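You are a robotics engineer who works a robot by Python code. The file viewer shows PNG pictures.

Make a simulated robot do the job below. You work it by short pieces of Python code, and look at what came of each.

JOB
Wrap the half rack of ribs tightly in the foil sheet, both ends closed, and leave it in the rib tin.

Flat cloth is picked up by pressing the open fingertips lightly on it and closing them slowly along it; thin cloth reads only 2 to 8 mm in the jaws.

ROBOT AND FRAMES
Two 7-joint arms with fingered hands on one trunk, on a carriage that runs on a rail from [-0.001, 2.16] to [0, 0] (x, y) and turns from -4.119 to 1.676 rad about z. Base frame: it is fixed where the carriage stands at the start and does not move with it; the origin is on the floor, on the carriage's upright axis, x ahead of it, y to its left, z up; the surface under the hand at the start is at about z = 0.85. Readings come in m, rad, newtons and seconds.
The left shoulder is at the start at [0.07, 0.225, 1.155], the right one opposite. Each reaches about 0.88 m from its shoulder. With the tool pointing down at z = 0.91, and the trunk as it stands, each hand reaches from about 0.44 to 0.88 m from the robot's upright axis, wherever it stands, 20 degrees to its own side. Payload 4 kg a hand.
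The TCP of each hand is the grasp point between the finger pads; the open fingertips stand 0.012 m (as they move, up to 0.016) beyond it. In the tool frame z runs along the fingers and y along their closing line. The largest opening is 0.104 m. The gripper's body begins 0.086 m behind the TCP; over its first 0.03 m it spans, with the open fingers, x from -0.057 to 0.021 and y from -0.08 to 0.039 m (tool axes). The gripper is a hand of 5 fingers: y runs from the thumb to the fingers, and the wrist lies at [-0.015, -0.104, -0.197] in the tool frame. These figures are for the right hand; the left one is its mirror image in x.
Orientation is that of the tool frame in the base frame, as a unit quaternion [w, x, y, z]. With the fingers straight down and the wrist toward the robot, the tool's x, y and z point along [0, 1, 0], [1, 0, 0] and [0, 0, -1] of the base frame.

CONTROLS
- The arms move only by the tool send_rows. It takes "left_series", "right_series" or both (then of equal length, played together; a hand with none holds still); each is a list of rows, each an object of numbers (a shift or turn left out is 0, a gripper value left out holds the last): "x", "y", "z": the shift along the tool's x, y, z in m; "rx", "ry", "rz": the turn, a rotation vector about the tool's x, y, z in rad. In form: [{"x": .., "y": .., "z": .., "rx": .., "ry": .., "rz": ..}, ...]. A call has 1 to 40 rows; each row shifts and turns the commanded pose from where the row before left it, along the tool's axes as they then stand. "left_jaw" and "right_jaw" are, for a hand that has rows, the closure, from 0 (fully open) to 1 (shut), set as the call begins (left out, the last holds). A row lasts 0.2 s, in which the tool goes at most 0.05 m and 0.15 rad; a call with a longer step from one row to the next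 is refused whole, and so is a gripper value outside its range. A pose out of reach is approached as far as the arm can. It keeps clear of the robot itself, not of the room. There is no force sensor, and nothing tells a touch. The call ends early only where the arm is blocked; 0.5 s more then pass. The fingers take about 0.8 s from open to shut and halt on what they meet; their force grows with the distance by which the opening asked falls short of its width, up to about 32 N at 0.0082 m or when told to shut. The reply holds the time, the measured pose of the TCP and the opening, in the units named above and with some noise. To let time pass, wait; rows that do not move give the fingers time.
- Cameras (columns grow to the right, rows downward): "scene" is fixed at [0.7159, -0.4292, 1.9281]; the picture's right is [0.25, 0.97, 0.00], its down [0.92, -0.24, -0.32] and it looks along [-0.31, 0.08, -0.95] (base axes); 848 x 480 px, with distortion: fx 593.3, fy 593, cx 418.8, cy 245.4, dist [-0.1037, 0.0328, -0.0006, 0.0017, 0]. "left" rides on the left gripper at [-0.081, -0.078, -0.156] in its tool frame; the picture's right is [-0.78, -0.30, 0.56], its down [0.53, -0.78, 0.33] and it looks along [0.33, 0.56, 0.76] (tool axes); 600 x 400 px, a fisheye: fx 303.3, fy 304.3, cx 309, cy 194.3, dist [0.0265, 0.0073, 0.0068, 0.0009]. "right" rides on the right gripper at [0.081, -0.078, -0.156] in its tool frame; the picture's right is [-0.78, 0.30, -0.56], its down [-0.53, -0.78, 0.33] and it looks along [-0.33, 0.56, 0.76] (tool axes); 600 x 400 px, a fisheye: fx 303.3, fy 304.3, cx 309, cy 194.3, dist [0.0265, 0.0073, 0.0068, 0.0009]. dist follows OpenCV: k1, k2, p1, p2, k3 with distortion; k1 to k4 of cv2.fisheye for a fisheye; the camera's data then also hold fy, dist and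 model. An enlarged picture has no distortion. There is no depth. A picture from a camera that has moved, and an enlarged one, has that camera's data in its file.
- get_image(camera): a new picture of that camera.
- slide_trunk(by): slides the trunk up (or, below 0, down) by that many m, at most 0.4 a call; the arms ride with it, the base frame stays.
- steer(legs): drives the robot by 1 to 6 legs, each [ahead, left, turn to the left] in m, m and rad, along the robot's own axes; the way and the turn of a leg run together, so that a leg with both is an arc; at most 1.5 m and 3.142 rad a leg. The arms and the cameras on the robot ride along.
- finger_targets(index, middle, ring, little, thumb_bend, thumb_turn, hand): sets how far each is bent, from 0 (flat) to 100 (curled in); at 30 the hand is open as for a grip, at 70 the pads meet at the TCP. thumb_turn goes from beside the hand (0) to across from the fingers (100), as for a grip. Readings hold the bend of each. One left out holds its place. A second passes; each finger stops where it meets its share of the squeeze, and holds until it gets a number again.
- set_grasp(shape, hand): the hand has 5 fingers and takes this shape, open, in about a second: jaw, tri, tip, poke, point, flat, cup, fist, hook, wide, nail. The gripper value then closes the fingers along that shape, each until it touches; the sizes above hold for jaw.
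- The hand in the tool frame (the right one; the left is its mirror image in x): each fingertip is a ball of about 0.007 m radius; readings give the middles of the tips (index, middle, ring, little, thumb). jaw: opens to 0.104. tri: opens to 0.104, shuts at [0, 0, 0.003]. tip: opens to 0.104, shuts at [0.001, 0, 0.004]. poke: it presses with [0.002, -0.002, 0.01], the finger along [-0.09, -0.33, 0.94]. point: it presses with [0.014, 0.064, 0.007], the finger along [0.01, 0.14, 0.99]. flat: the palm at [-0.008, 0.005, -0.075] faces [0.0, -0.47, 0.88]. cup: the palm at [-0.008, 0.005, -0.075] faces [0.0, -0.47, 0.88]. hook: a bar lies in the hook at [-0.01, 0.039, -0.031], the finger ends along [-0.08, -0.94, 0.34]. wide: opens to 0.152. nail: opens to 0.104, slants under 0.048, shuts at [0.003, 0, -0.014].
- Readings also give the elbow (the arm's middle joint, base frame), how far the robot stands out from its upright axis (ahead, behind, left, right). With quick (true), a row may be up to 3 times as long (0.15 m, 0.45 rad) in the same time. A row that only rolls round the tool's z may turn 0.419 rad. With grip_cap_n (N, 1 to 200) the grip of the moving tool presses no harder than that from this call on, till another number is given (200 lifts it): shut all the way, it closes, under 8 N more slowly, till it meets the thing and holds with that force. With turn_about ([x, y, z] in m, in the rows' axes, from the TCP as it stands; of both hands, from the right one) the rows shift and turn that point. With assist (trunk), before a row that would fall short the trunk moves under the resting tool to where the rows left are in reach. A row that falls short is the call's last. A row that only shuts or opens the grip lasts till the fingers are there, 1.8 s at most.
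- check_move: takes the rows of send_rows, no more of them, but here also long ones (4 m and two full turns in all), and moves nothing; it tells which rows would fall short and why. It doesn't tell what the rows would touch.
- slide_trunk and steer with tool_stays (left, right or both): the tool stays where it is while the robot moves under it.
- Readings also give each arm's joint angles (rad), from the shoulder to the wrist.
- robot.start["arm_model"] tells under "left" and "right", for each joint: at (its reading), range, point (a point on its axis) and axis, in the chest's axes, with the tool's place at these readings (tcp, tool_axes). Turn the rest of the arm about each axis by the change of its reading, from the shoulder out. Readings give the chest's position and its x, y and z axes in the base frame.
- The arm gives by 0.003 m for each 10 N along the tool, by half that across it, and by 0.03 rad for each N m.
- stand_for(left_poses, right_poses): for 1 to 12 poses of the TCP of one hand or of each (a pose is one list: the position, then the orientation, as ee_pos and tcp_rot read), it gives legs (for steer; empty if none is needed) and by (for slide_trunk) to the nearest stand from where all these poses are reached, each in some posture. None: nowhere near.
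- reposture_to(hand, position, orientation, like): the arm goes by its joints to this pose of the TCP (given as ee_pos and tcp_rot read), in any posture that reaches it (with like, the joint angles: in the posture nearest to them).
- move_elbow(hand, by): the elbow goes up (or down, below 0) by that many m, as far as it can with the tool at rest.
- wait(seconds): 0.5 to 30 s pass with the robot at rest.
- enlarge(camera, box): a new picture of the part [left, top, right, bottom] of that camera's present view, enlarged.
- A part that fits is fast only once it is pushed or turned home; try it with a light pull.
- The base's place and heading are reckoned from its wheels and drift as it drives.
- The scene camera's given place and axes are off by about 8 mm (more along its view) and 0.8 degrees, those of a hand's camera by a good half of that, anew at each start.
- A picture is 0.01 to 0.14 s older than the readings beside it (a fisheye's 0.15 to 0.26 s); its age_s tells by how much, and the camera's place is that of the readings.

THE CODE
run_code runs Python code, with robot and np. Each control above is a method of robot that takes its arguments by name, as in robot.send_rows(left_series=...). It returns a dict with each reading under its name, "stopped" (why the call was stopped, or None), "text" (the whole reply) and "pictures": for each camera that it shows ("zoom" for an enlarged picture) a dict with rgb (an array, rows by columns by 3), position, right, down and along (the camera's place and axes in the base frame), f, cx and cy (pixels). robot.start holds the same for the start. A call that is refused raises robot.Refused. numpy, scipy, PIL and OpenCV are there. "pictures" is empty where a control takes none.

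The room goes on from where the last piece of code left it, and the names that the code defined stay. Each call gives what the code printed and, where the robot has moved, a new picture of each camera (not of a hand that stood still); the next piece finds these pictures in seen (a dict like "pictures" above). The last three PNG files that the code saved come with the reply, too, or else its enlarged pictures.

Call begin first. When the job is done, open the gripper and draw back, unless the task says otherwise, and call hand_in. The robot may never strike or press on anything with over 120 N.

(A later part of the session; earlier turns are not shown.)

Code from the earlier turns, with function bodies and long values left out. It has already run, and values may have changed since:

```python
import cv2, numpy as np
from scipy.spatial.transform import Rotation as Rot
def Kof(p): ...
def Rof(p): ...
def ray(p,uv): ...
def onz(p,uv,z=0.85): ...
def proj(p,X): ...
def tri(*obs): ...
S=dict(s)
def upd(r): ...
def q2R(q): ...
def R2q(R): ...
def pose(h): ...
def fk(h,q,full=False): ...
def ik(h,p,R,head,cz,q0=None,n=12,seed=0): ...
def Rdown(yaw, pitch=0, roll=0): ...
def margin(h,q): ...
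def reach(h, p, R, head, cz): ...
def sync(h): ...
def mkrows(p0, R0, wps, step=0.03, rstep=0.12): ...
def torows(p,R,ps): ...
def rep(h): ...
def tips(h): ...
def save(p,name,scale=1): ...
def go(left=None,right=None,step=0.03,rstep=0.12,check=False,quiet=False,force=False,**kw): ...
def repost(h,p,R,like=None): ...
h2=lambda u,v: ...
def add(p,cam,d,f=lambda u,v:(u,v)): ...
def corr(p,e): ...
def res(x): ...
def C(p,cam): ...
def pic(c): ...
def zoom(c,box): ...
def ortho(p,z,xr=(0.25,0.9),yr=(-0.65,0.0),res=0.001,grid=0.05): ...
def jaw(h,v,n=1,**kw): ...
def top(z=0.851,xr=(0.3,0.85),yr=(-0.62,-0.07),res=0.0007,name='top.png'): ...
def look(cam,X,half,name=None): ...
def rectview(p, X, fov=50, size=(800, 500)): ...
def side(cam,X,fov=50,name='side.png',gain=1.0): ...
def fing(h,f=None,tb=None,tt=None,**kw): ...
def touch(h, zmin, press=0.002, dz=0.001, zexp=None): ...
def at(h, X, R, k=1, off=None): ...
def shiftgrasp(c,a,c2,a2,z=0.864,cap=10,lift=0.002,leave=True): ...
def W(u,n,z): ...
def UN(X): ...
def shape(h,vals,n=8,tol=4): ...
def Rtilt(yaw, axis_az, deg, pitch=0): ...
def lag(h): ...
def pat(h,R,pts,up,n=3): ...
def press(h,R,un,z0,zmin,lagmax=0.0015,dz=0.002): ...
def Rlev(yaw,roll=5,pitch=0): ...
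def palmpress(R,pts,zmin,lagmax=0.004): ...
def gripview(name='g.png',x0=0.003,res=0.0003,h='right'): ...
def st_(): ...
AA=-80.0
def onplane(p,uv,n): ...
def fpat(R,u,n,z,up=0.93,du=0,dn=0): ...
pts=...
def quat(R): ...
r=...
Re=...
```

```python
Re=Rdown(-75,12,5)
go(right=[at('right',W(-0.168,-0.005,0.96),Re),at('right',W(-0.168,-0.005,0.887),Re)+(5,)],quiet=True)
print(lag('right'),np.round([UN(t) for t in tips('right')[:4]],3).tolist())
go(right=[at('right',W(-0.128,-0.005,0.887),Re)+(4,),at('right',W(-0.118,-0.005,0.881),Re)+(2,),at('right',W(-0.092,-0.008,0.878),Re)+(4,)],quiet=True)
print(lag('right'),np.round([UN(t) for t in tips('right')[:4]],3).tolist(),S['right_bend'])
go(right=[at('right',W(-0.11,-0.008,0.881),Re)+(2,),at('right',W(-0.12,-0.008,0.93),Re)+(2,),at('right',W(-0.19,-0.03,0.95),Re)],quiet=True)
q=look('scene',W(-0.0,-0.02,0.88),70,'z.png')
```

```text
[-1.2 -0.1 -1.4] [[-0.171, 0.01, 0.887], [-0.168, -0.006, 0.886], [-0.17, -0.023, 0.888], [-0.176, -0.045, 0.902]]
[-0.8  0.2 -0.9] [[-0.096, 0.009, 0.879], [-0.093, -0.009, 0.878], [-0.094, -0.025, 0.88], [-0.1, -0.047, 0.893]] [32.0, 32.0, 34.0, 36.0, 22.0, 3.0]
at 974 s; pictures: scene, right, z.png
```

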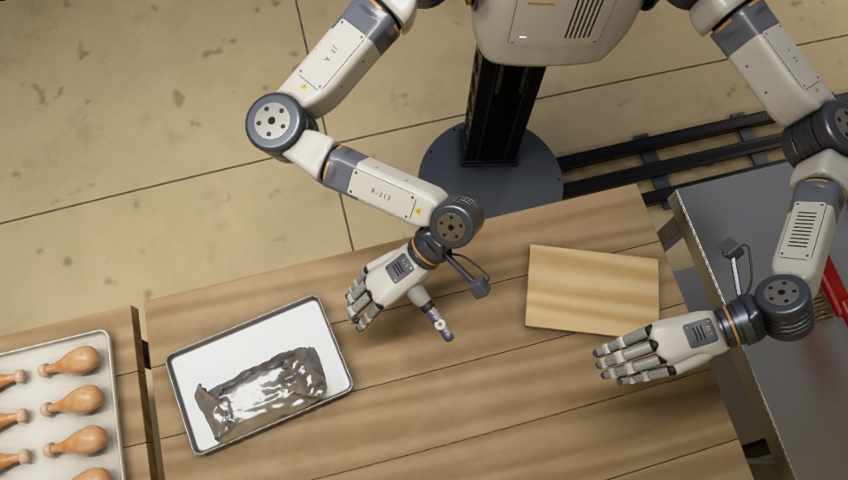

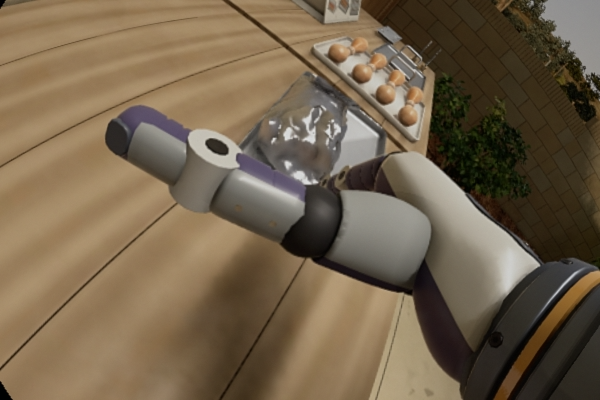

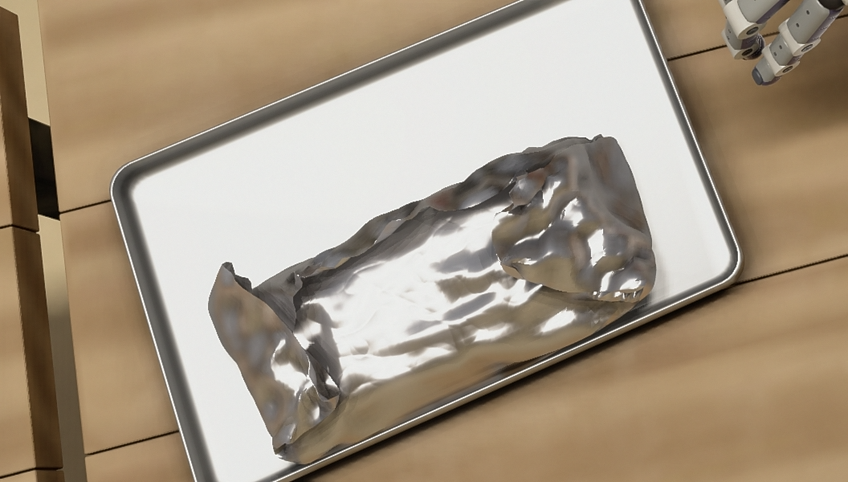

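```python
Rq=Rdown(AA+90,10,5)
wp=[(np.array([0.52,-0.52,1.0]),Rdown(-35,12,5)),at('right',W(-0.005,0.074,0.96),Rq),at('right',W(-0.005,0.074,0.886),Rq)+(5,),at('right',W(-0.005,0.054,0.886),Rq)+(3,),at('right',W(-0.005,0.046,0.881),Rq)+(2,),at('right',W(-0.005,0.039,0.873),Rq)+(2,),at('right',W(-0.005,0.026,0.869),Rq)+(3,),at('right',W(-0.005,0.042,0.872),Rq)+(2,),at('right',W(-0.005,0.046,0.95),Rq)]
c=go(right=wp,check=True)
if 'every row' in c['text']:
    go(right=wp[:3],quiet=True); print(lag('right'),np.round([UN(t) for t in tips('right')[:4]],3).tolist()); rep('right')
    q=look('scene',W(-0.0,-0.02,0.88),70,'z.png')
```

```text
every row is in reach
right fingertips at the last pose, as now bent (base frame): [[0.587, -0.626, 0.95], [0.591, -0.643, 0.949], [0.591, -0.659, 0.951], [0.589, -0.681, 0.965], [0.466, -0.552, 1.03]]
[-3.4 -1.3  0.5] [[-0.022, 0.069, 0.887], [-0.004, 0.07, 0.886], [0.012, 0.068, 0.888], [0.033, 0.061, 0.901]]
right pos [ 0.5592 -0.6379  0.8813] err mm [-3.4 -1.3  0.5] rot err [-0.002  0.006 -0.003] w 0.1482 q [ 1.09  0.9  -1.03  0.71  1.96 -0.9  -0.92] cz 1.1977
at 981 s; pictures: scene, right, z.png
```

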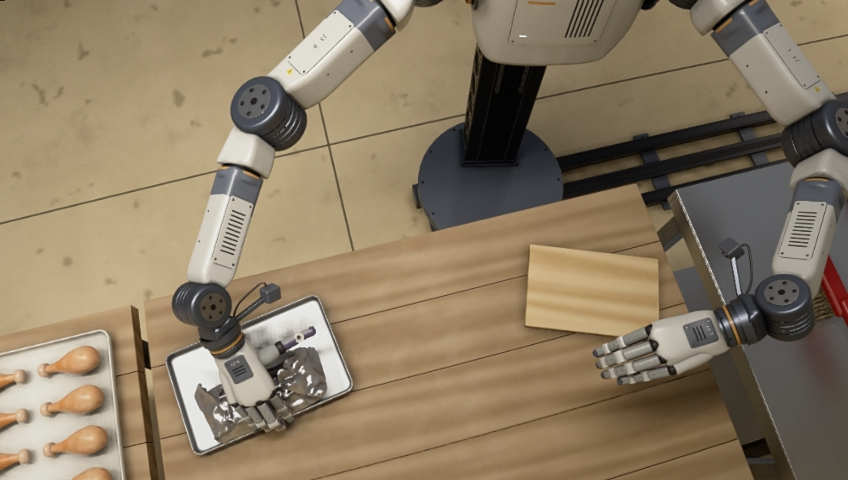

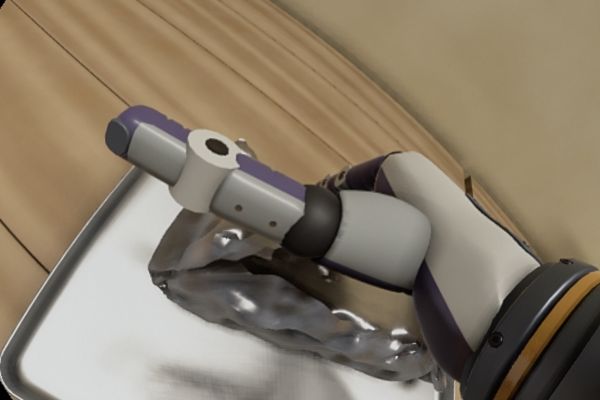

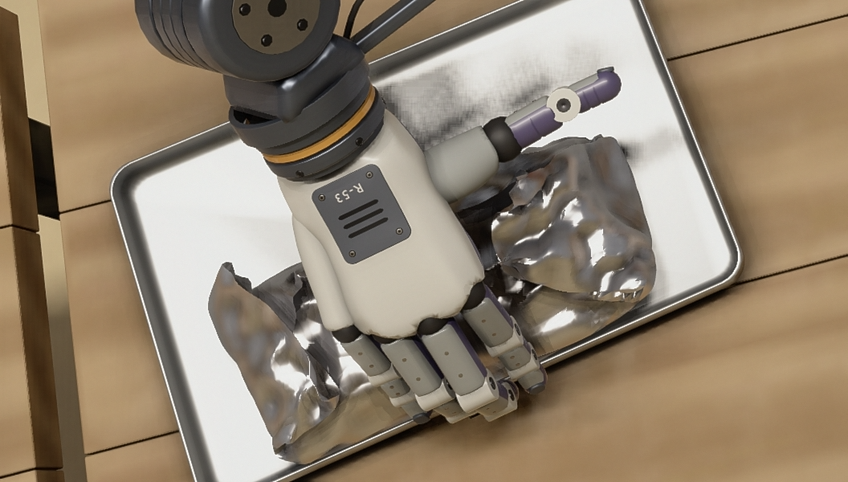

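```python
go(right=wp[3:7],quiet=True); print(lag('right'),np.round([UN(t) for t in tips('right')[:4]],3).tolist(),S['right_bend'])
go(right=wp[7:]+[(np.array([0.40,-0.70,1.0]),Rdown(0,15))],quiet=True)
shape('right',[30,30,30,30,20,100])
go(right=[(np.array([0.36,-0.76,0.96]),Rdown(-5,20))],left=[(np.array([0.58,-0.24,0.96]),Rdown(-88,30))])
v=side('left',W(-0.0,-0.02,0.885),30,'side.png',1.2)
v=side('right',W(0.0,-0.02,0.88),50,'side_r.png',1.5)
q=look('scene',W(0.0,-0.025,0.88),66,'z.png')
```

```text
[-2.5 -0.5  1.9] [[-0.021, 0.023, 0.871], [-0.005, 0.024, 0.871], [0.013, 0.021, 0.872], [0.033, 0.014, 0.886]] [32.0, 32.0, 34.0, 37.0, 22.0, 3.0]
right 2 [30.0, 30.0, 30.0, 34.0, 26.0, 96.0] [[0.007, 0.0577, 0.0027], [-0.0106, 0.059, 0.0041], [-0.0284, 0.0593, 0.0002], [-0.0461, 0.0541, -0.0189], [0.0013, -0.0676, -0.0013]]
left pos [ 0.5805 -0.2401  0.9603] err mm [ 0.5 -0.1  0.3] rot err [ 0.002  0.003 -0.007] w 0.0967 q [ 1.24  0.36 -1.39  1.31  2.01 -0.54 -0.84] cz 1.1952
right pos [ 0.3579 -0.7593  0.9606] err mm [-2.1  0.7  0.6] rot err [-0.006  0.001  0.   ] w 0.1112 q [ 0.87  1.61 -1.18  1.24  2.61 -0.55 -1.14] cz 1.1952
at 995 s; pictures: scene, right, left, side.png, side_r.png, z.png
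```

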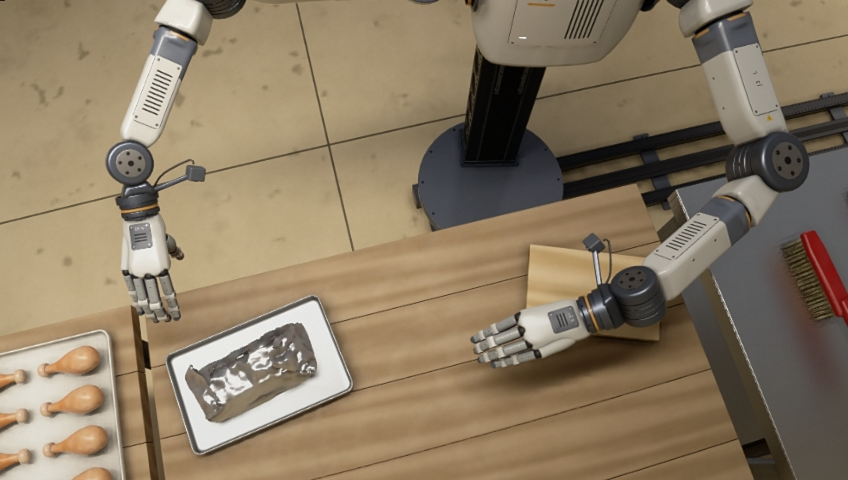

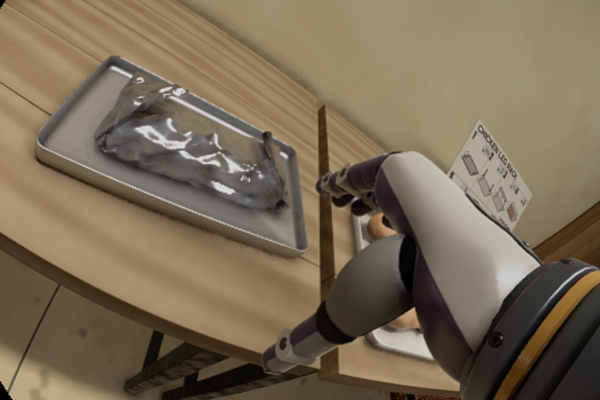

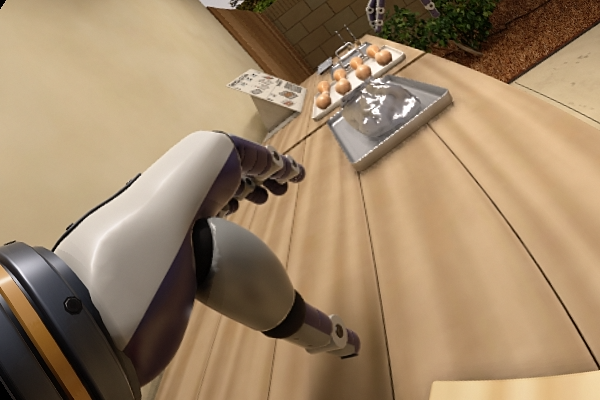

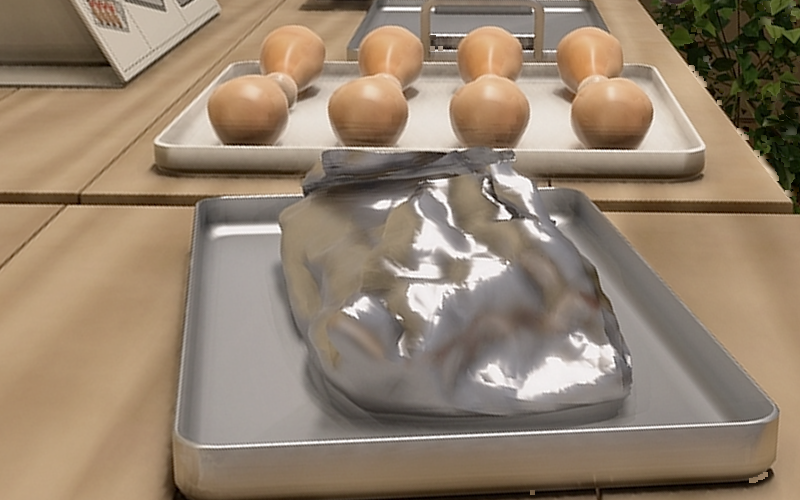

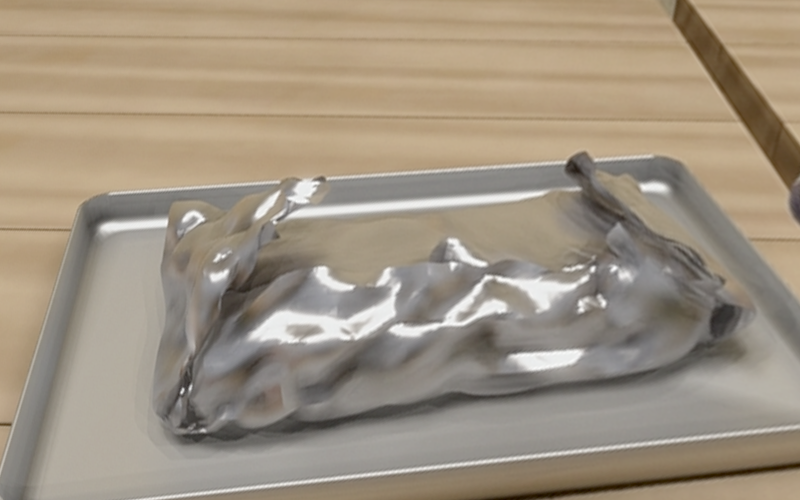

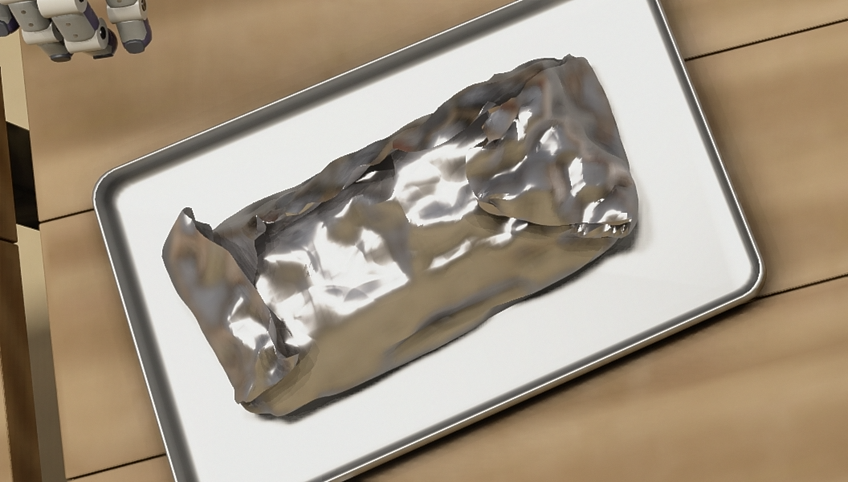

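```python
a_=onz(q,(610,140),0.875); b_=onz(q,(215,330),0.875)
e1=[onz(q,uv,0.872) for uv in [(215,230),(330,165),(430,112),(530,60)]]; e2=[onz(q,uv,0.872) for uv in [(280,415),(390,368),(500,310),(600,262)]]
mid=(np.array(e1)+np.array(e2))/2; d=mid[0]-mid[-1]
print('ends',a_,b_,'mid',mid,'widths',np.linalg.norm(np.array(e1)-np.array(e2),axis=1),np.degrees(np.arctan2(d[1],d[0])))
AA=float(np.degrees(np.arctan2(d[1],d[0]))); AC=mid.mean(0)[:2]; AC=W((UN(a_)[0]+UN(b_)[0])/2,0,0)[:2]; print(AC,AA)
for nm,a,b in [('far tip',(578,156),(297,357)),('far -n',(752,310),(187,210)),('near tip',(322,182),(470,175)),('near +n',(175,205),(628,225)),('dog',(617,225),(262,218)),('bump',(452,240),(393,160))]:
    X,e=tri((v,a),(q,b)); print(nm,np.round(UN(X),3),e)
for uv in [(187,210),(163,255),(240,400),(280,415),(215,230),(570,55),(638,210),(480,205),(490,110),(240,290)]:
    print(uv,[np.round(UN(onz(q,uv,z)),3)[:2].tolist() for z in (0.87,0.895)])
```

```text
ends [ 0.4961 -0.5668  0.875 ] [ 0.5398 -0.7738  0.875 ] mid [[ 0.539  -0.7588  0.872 ]
 [ 0.5257 -0.7006  0.872 ]
 [ 0.5116 -0.6451  0.872 ]
 [ 0.4994 -0.5916  0.872 ]] widths [0.099  0.1074 0.1082 0.1111] -76.68010993266141
[ 0.518  -0.6703] -76.68010993266141
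far tip [0.071 0.033 0.903] [0.0032, 0.0032]
far -n [ 0.098 -0.063  0.889] [0.0048, 0.0048]
near tip [-0.042 -0.002  0.925] [0.0009, 0.0009]
near +n [-0.098  0.049  0.892] [0.0002, 0.0002]
dog [ 0.059 -0.034  0.912] [0.0024, 0.0024]
bump [-0.005 -0.031  0.912] [0.0054, 0.0054]
(187, 210) [[0.099, -0.066], [0.092, -0.059]]
(163, 255) [[0.117, -0.051], [0.11, -0.043]]
(240, 400) [[0.108, 0.033], [0.101, 0.038]]
(280, 415) [[0.093, 0.049], [0.087, 0.054]]
(215, 230) [[0.09, -0.05], [0.083, -0.043]]
(570, 55) [[-0.105, -0.049], [-0.107, -0.042]]
(638, 210) [[-0.103, 0.04], [-0.105, 0.045]]
(480, 205) [[-0.033, 0.001], [-0.037, 0.007]]
(490, 110) [[-0.057, -0.042], [-0.06, -0.035]]
(240, 290) [[0.089, -0.016], [0.083, -0.01]]
at 995 s; pictures: none, as the robot has not moved
```

```python
go(right=[(np.array([0.40,-0.70,1.0]),Rdown(0,20))],quiet=True)
upd(robot.set_grasp(shape='flat',hand='right')); upd(robot.wait(seconds=0.6)); print(S['right_bend'],S['right_fingertips'])
Rs=Rdown(-3,26)
pl=[(-0.052,0.036,0.97),(-0.052,0.036,0.897),(0.005,0.036,0.897),(0.068,0.034,0.896)]
c=go(right=[at('right',W(*p),Rs) for p in pl],check=True)
if 'every row' in c['text']:
    go(right=[at('right',W(-0.064,0.036,0.97),Rs)],quiet=True)
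    fpat(Rs,-0.052,0.034,0.897,0.945,du=0.012,dn=0)
    fpat(Rs,0.008,0.034,0.896,0.935,du=0,dn=-0.004)
    fpat(Rs,0.066,0.036,0.896,0.935,du=-0.012,dn=0)
    go(right=[at('right',W(0.07,-0.02,0.98),Rs),at('right',W(0.10,-0.10,0.98),Rdown(-5,24))],quiet=True)
    v=side('left',W(-0.0,0,0.885),30,'side.png',1.2)
    v=side('right',W(0,0,0.88),55,'side_r.png',1.5)
    q=look('scene',W(0,0,0.88),66,'z.png')
```

```text
[0.0, 0.0, 1.0, 2.0, 32.0, 0.0] [[0.0124, 0.0959, -0.0242], [-0.0107, 0.1059, -0.019], [-0.0329, 0.0976, -0.0238], [-0.0548, 0.0733, -0.0344], [0.0409, 0.0571, -0.0469]]
every row is in reach
right fingertips at the last pose, as now bent (base frame): [[0.555, -0.706, 0.896], [0.565, -0.729, 0.896], [0.554, -0.751, 0.896], [0.528, -0.771, 0.895], [0.512, -0.674, 0.9]]
pat (-0.052, 0.034, 0.897) lag [-1.1 -1.5  1.2] [[-0.077, 0.029, 0.897], [-0.051, 0.033, 0.898], [-0.033, 0.018, 0.898], [-0.019, -0.012, 0.895], [-0.116, -0.006, 0.9]]
pat (0.008, 0.034, 0.896) lag [-2.7 -0.6  2.7] [[-0.018, 0.026, 0.899], [0.007, 0.03, 0.897], [0.026, 0.015, 0.899], [0.04, -0.016, 0.9], [-0.058, -0.009, 0.901]]
pat (0.066, 0.036, 0.896) lag [-1.1  1.6  0.4] [[0.039, 0.03, 0.897], [0.063, 0.035, 0.898], [0.082, 0.019, 0.897], [0.096, -0.012, 0.896], [-0.001, -0.006, 0.898]]
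at 1014 s; pictures: scene, right, side.png, side_r.png, z.png
```

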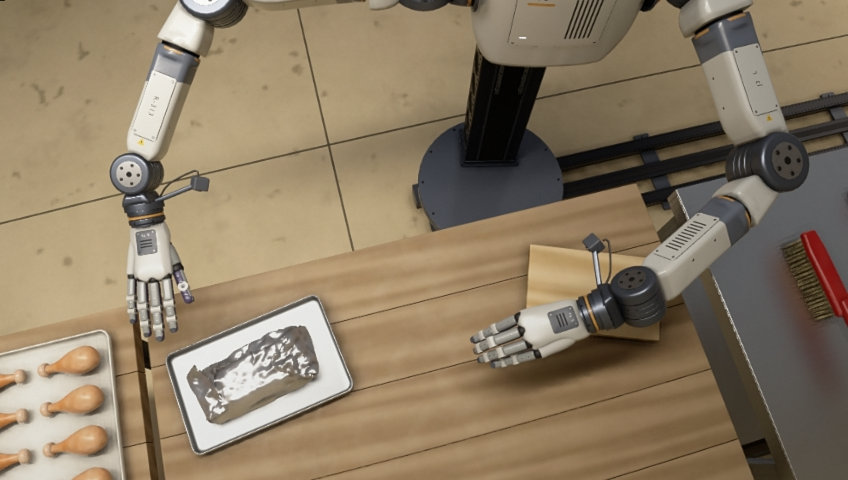

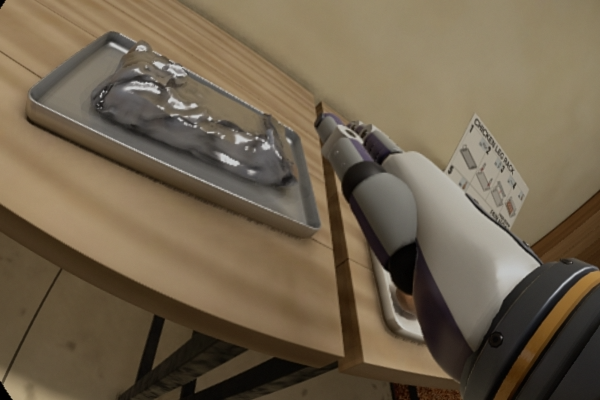

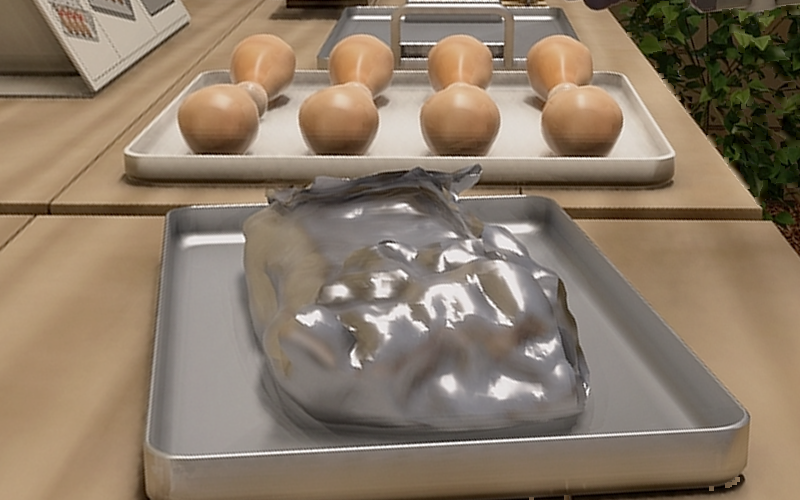

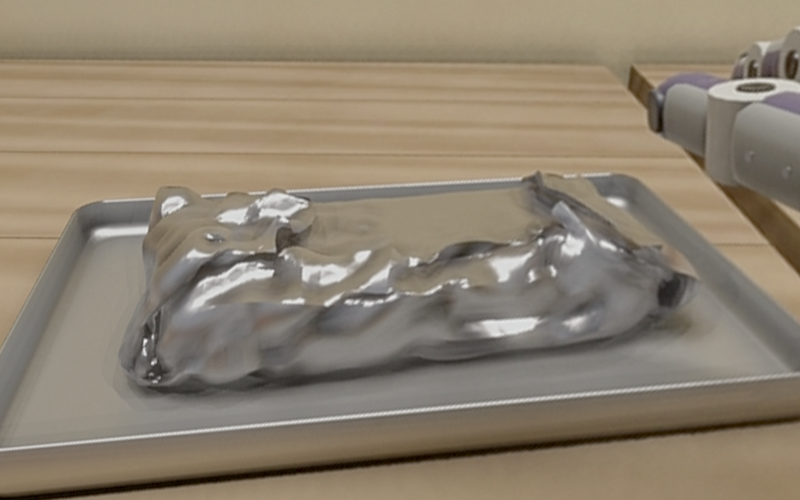

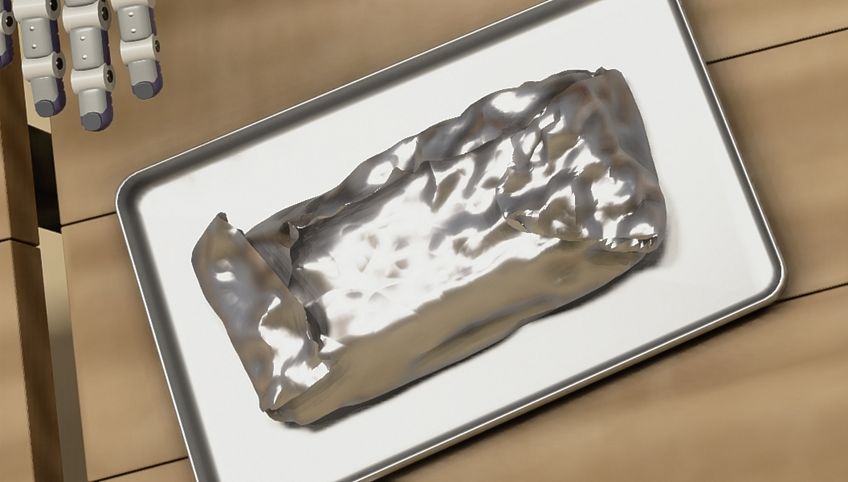

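```python
for uv in [(250,232),(360,165),(460,112),(500,90),(570,70),(300,423),(420,375),(525,325),(640,262),(222,213),(192,260),(430,162),(300,228)]:
    print(uv,[np.round(UN(onz(q,uv,z)),3)[:2].tolist() for z in (0.872,0.89)])
go(right=[(np.array([0.41,-0.68,0.99]),Rdown(10,12))],quiet=True)
shape('right',[32,32,34,36,20,0])
Rq=Rdown(AA+90,12,5)
c=go(right=[at('right',W(*p),Rq) for p in [(0.055,-0.078,0.95),(0.055,-0.078,0.865),(0.055,-0.048,0.87),(-0.08,-0.078,0.865),(-0.08,-0.048,0.87)]],check=True)
for X in [(0.450,-0.827),(0.400,-0.536),(0.587,-0.506),(0.634,-0.796)]: print(np.round(UN(np.array([X[0]+0.001,X[1]+0.001,0.875])),3))
```

```text
(250, 232) [[0.083, -0.047], [0.078, -0.042]]
(360, 165) [[0.022, -0.053], [0.018, -0.047]]
(460, 112) [[-0.034, -0.054], [-0.037, -0.049]]
(500, 90) [[-0.057, -0.055], [-0.059, -0.05]]
(570, 70) [[-0.093, -0.048], [-0.095, -0.043]]
(300, 423) [[0.094, 0.051], [0.09, 0.055]]
(420, 375) [[0.034, 0.057], [0.03, 0.061]]
(525, 325) [[-0.021, 0.06], [-0.024, 0.063]]
(640, 262) [[-0.085, 0.058], [-0.086, 0.061]]
(222, 213) [[0.092, -0.062], [0.087, -0.057]]
(192, 260) [[0.114, -0.047], [0.109, -0.042]]
(430, 162) [[-0.011, -0.037], [-0.014, -0.033]]
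(300, 228) [[0.06, -0.037], [0.056, -0.032]]
right 2 [32.0, 32.0, 34.0, 37.0, 25.0, 2.0] [[0.0062, 0.0559, 0.0025], [-0.0114, 0.0568, 0.0043], [-0.0274, 0.0538, 0.0008], [-0.0476, 0.0497, -0.0158], [0.1084, -0.0366, -0.0848]]
every row is in reach
right fingertips at the last pose, as now bent (base frame): [[0.446, -0.587, 0.872], [0.451, -0.604, 0.87], [0.452, -0.621, 0.872], [0.45, -0.642, 0.885], [0.318, -0.521, 0.947]]
[ 0.136 -0.101  0.875]
[-0.159 -0.083  0.875]
[-0.145  0.106  0.875]
[0.148 0.085 0.875]
at 1020 s; pictures: scene, right
```

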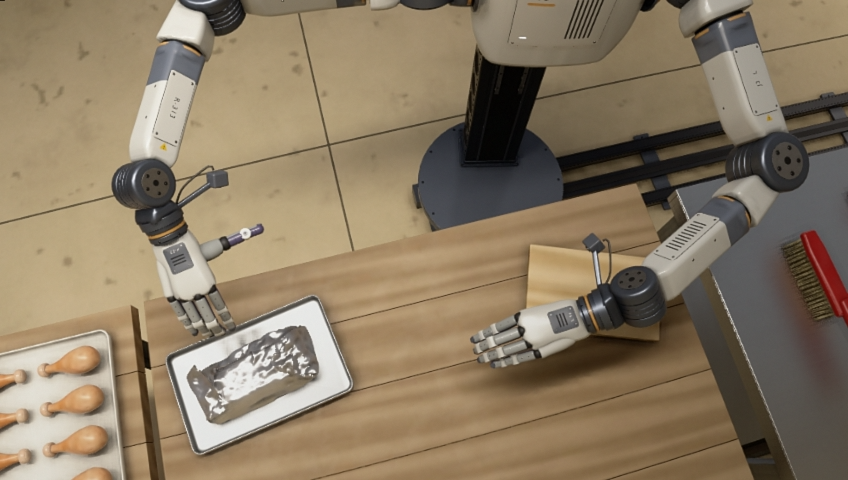

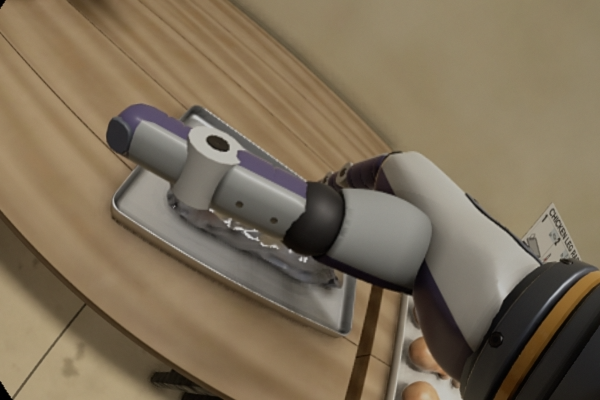

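```python
upd(robot.set_grasp(shape='wide',hand='right'))
jaw('right',0.2,3); print(S['right_grip_width'],S['right_bend'])
Rg=Rdown(AA+90,2,5)
wp=[(W(-0.005,0.002,0.96),Rg),(W(-0.005,0.002,0.871),Rg,6)]
c=go(right=wp+[(W(0.06,0.0,0.871),Rg),(W(-0.07,0.003,0.871),Rg)],check=True)
if 'every row' in c['text']:
    go(right=wp); st_()
    v=side('left',W(-0.0,0,0.885),30,'side.png',1.2)
    v=side('right',W(0,0,0.875),70,'side_r.png',1.5)
```

```text
0.1211 [26.0, 26.0, 24.0, 18.0, 2.0, 98.0]
right hand would fall short: row 12, 13 (row 12: the arm is stretched; short by 0.023 m and 0.0 rad; another posture of the arm reaches the last pose; with assist the robot looks for a place from which the rows are in reach)
right fingertips at the last pose, as now bent (base frame): [[0.567, -0.581, 0.875], [0.571, -0.597, 0.872], [0.576, -0.614, 0.875], [0.577, -0.631, 0.893], [0.437, -0.618, 0.871]]
at 1025 s; pictures: scene, right
```

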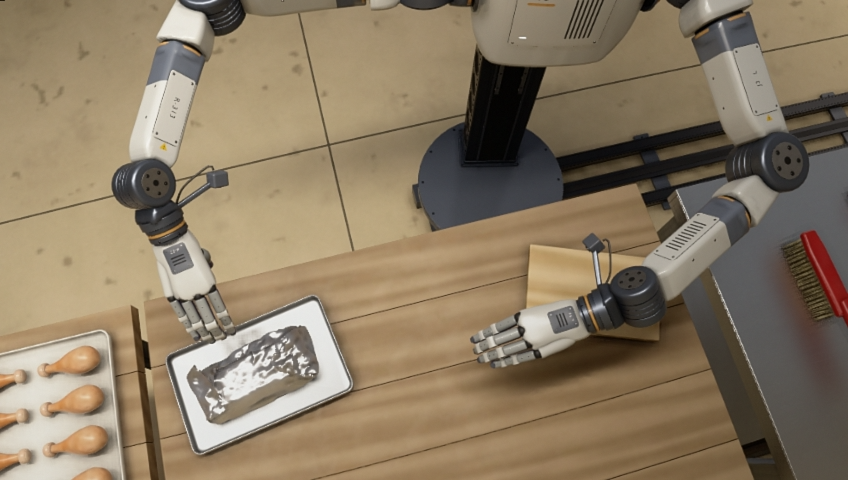

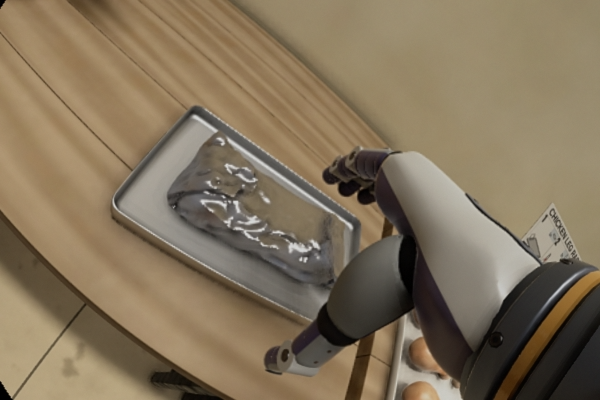

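```python
Rg_far=Rdown(AA+84,2,5)
c=go(right=wp+[(W(0.035,0.001,0.871),Rg_far),(W(-0.07,0.003,0.871),Rg)],check=True)
if 'every row' in c['text']:
    go(right=wp); st_()
    v=side('left',W(-0.0,0,0.885),30,'side.png',1.2)
    v=side('right',W(0,0,0.875),70,'side_r.png',1.5)
```

```text
right hand would fall short: row 12 (row 12: joint 4 at its end (1 is at the shoulder); short by 0.009 m and 0.017 rad; another posture of the arm reaches the last pose; with assist the robot looks for a place from which the rows are in reach)
right fingertips at the last pose, as now bent (base frame): [[0.567, -0.581, 0.875], [0.571, -0.597, 0.872], [0.576, -0.614, 0.875], [0.577, -0.631, 0.894], [0.437, -0.618, 0.871]]
at 1027 s; pictures: scene
```

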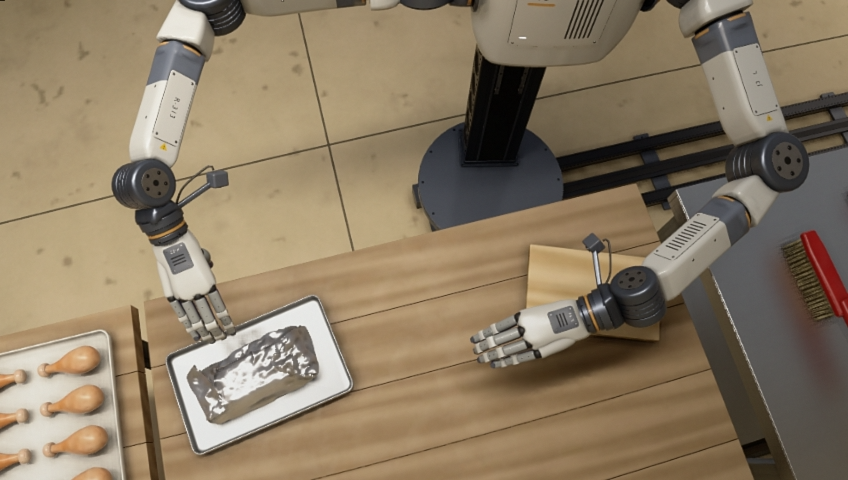

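```python
Rg=Rdown(AA+90,3,2); Rg_far=Rdown(AA+87,4,-2)
wp=[(W(-0.005,0.002,0.96),Rg),(W(-0.005,0.002,0.871),Rg,6)]
c=go(right=wp+[(W(0.04,0.001,0.869),Rg_far),(W(-0.07,0.003,0.871),Rg)],check=True)
if 'every row' in c['text']:
    go(right=wp); st_()
    v=side('left',W(-0.0,0,0.885),30,'side.png',1.2)
    v=side('right',W(0,0,0.875),70,'side_r.png',1.5)
```

```text
every row is in reach
right fingertips at the last pose, as now bent (base frame): [[0.567, -0.581, 0.876], [0.571, -0.597, 0.874], [0.575, -0.614, 0.878], [0.576, -0.63, 0.897], [0.437, -0.617, 0.87]]
right pos [ 0.5155 -0.6651  0.8682] err mm [-3.3 -0.2 -2.8] rot err [-0.003  0.001 -0.001] w 0.1218 q [ 1.46  0.97 -1.96  0.72 -0.56  0.82  2.02] cz 1.1947
w 0.1218 [26.0, 26.0, 24.0, 18.0, 2.0, 98.0] err [-3.3 -0.2 -2.8] [[0.0657, 0.8746], [0.0656, 0.8729], [0.0663, 0.875], [0.063, 0.8957], [-0.0694, 0.8684]]
at 1033 s; pictures: scene, right, side.png, side_r.png
```

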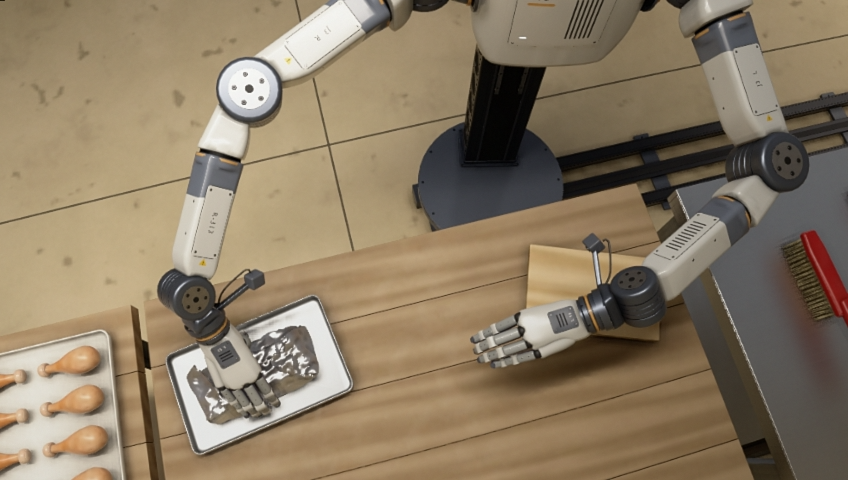

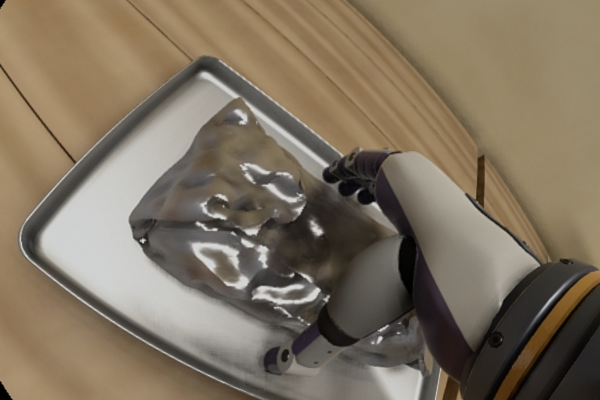

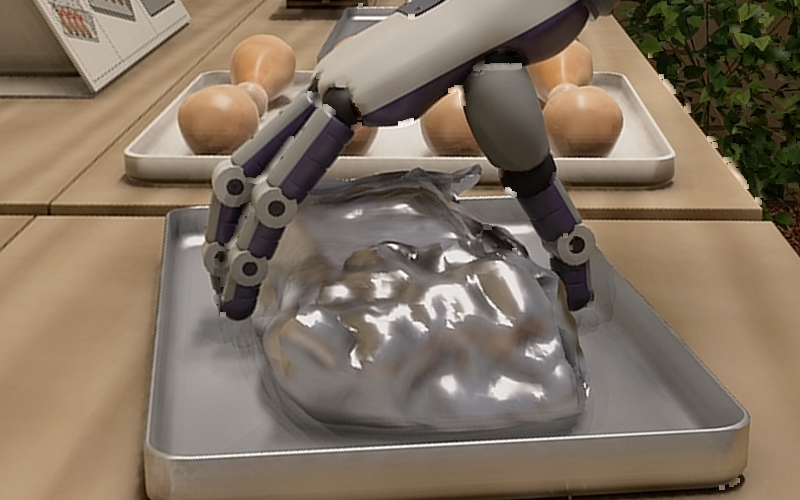

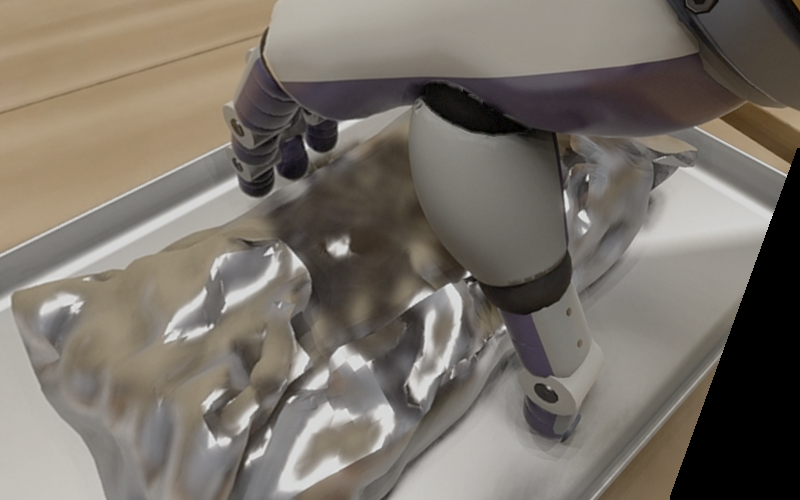

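```python
def squeeze(u,n,R,z=0.869,v=0.43):
    go(right=[(W(u,n,z),R,3)],quiet=True)
    jaw('right',v,3,grip_cap_n=10); print(u,end=' '); st_()
    jaw('right',0.21,3,grip_cap_n=200)
squeeze(-0.005,0.005,Rg)
squeeze(0.04,0.005,Rg_far,0.868)
squeeze(-0.042,0.005,Rg)
squeeze(-0.075,0.005,Rg)
go(right=[(W(-0.075,0.005,0.95),Rg,5),(np.array([0.40,-0.70,1.0]),Rdown(0,12)),(np.array([0.36,-0.76,0.96]),Rdown(-5,20))])
v=side('left',W(-0.0,0,0.885),30,'side.png',1.2)
v=side('right',W(0,0,0.88),52,'side_r.png',1.5)
q=look('scene',W(0,0,0.88),66,'z.png')
```

```text
-0.005 w 0.0921 [35.0, 35.0, 37.0, 39.0, 34.0, 98.0] err [-2.   0.2 -2.6] [[0.0561, 0.8656], [0.055, 0.865], [0.0538, 0.8676], [0.0515, 0.8828], [-0.0485, 0.8592]]
0.04 w 0.0887 [38.0, 39.0, 39.0, 44.0, 15.0, 98.0] err [-2.2 -1.4  0.9] [[0.0513, 0.8673], [0.0496, 0.8676], [0.0487, 0.873], [0.0427, 0.8863], [-0.0549, 0.8629]]
-0.042 w 0.0939 [34.0, 35.0, 37.0, 40.0, 34.0, 98.0] err [-0.7 -1.   3. ] [[0.0582, 0.8705], [0.0561, 0.8689], [0.0554, 0.873], [0.0517, 0.8866], [-0.0463, 0.8649]]
-0.075 w 0.0872 [37.0, 37.0, 38.0, 41.0, 36.0, 98.0] err [0.2 1.  1. ] [[0.0556, 0.8688], [0.0559, 0.8682], [0.0538, 0.8726], [0.0518, 0.885], [-0.0467, 0.8643]]
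right pos [ 0.3611 -0.7615  0.9624] err mm [ 1.1 -1.5  2.4] rot err [ 0.003  0.    -0.003] w 0.1207 q [ 2.    1.61 -2.23  1.24 -0.67  0.58  2.09] cz 1.1934
at 1055 s; pictures: scene, right, side.png, side_r.png, z.png
```

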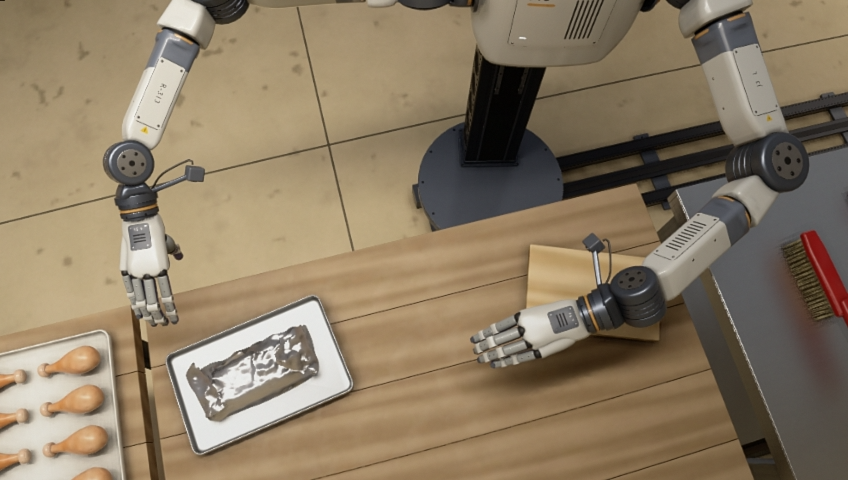

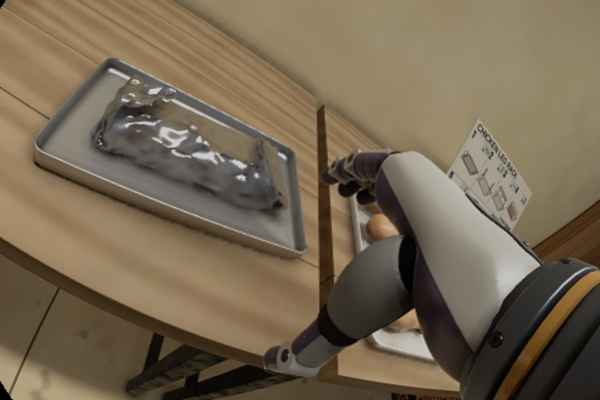

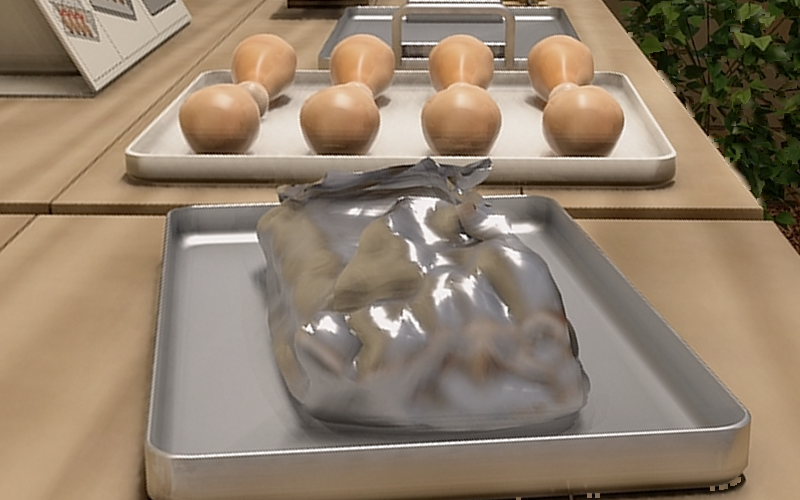

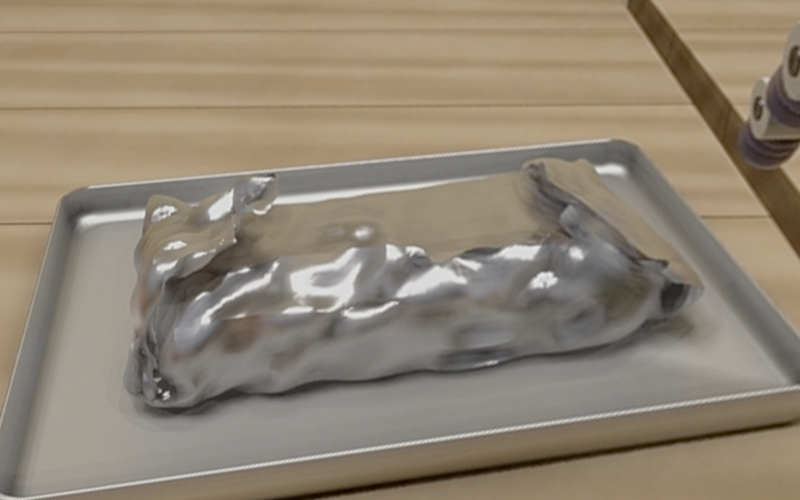

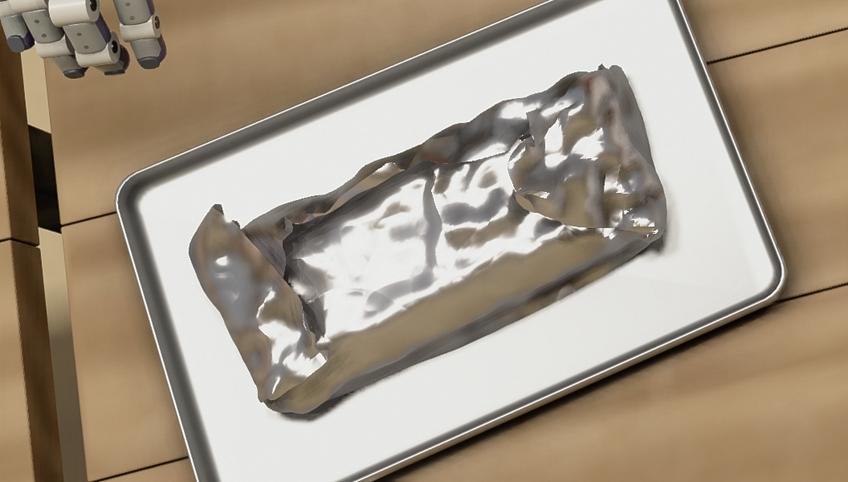

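```python
for nm,a,b in [('far tip',(528,163),(327,357)),('far -n',(700,288),(215,207)),('near tip',(272,178),(515,190)),('near +n',(152,197),(655,232))]:
    X,e=tri((v,a),(q,b)); print(nm,np.round(UN(X),3),e)
go(right=[(np.array([0.41,-0.68,0.99]),Rdown(0,10))],quiet=True)
shape('right',[36,36,38,38,20,0])
Rq2=Rdown(0,8,4)
A1=[(0.10,-0.064,0.93),(0.10,-0.064,0.90),(0.099,-0.060,0.884),(0.096,-0.054,0.871)]
A2=[(0.084,-0.012,0.93),(0.078,-0.012,0.905),(0.074,-0.012,0.895)]
A3=[(-0.056,0.002,0.945),(-0.052,0.002,0.915),(-0.046,0.002,0.896)]
c=go(right=[at('right',W(*p),Rq2) for p in A1+A2+A3],check=True)
if 'every row' in c['text']:
    pat('right',Rq2,A1,(0.099,-0.066,0.93),n=2)
    pat('right',Rq2,A2,(0.074,-0.012,0.94),n=2)
    pat('right',Rq2,A3,(-0.046,0.002,0.95),n=2)
    go(right=[(np.array([0.40,-0.70,1.0]),Rdown(0,12))],quiet=True)
    upd(robot.set_grasp(shape='jaw',hand='right'))
    go(right=[(np.array([0.36,-0.76,0.96]),Rdown(-5,20))])
    v=side('left',W(-0.0,0,0.885),30,'side.png',1.2)
    v=side('right',W(0,0,0.88),52,'side_r.png',1.5)
    q=look('scene',W(0,0,0.88),66,'z.png')
```

```text
far tip [0.067 0.032 0.894] [0.0016, 0.0016]
far -n [ 0.095 -0.064  0.889] [0.0052, 0.0052]
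near tip [-0.05   0.007  0.919] [0.0002, 0.0002]
near +n [-0.099  0.052  0.89 ] [0.0001, 0.0001]
right 3 [36.0, 36.0, 38.0, 37.0, 25.0, 1.0] [[0.0053, 0.0508, 0.0044], [-0.0113, 0.0519, 0.0042], [-0.0275, 0.0492, 0.0008], [-0.0438, 0.0499, -0.0159], [0.1079, -0.0354, -0.0841]]
every row is in reach
right fingertips at the last pose, as now bent (base frame): [[0.507, -0.608, 0.897], [0.508, -0.625, 0.896], [0.504, -0.641, 0.898], [0.503, -0.658, 0.913], [0.408, -0.512, 0.979]]
pat (0.096, -0.054, 0.871) lag [-1.8  1.7  0.3] tips [[0.078, -0.053, 0.872], [0.094, -0.055, 0.871], [0.109, -0.062, 0.873]]
pat (0.074, -0.012, 0.895) lag [-3.  -2.4  1.5] tips [[0.06, -0.013, 0.897], [0.076, -0.016, 0.898], [0.091, -0.022, 0.899]]
pat (-0.046, 0.002, 0.896) lag [-3.2  1.3  2.5] tips [[-0.064, 0.001, 0.899], [-0.048, -0.001, 0.898], [-0.033, -0.008, 0.9]]
right pos [ 0.3568 -0.7578  0.9606] err mm [-3.2  2.2  0.6] rot err [-0.002  0.009 -0.005] w 0.0958 q [ 1.91  1.63 -2.14  1.26 -0.7   0.58  2.12] cz 1.1932
at 1076 s; pictures: scene, right, side.png, side_r.png, z.png
```

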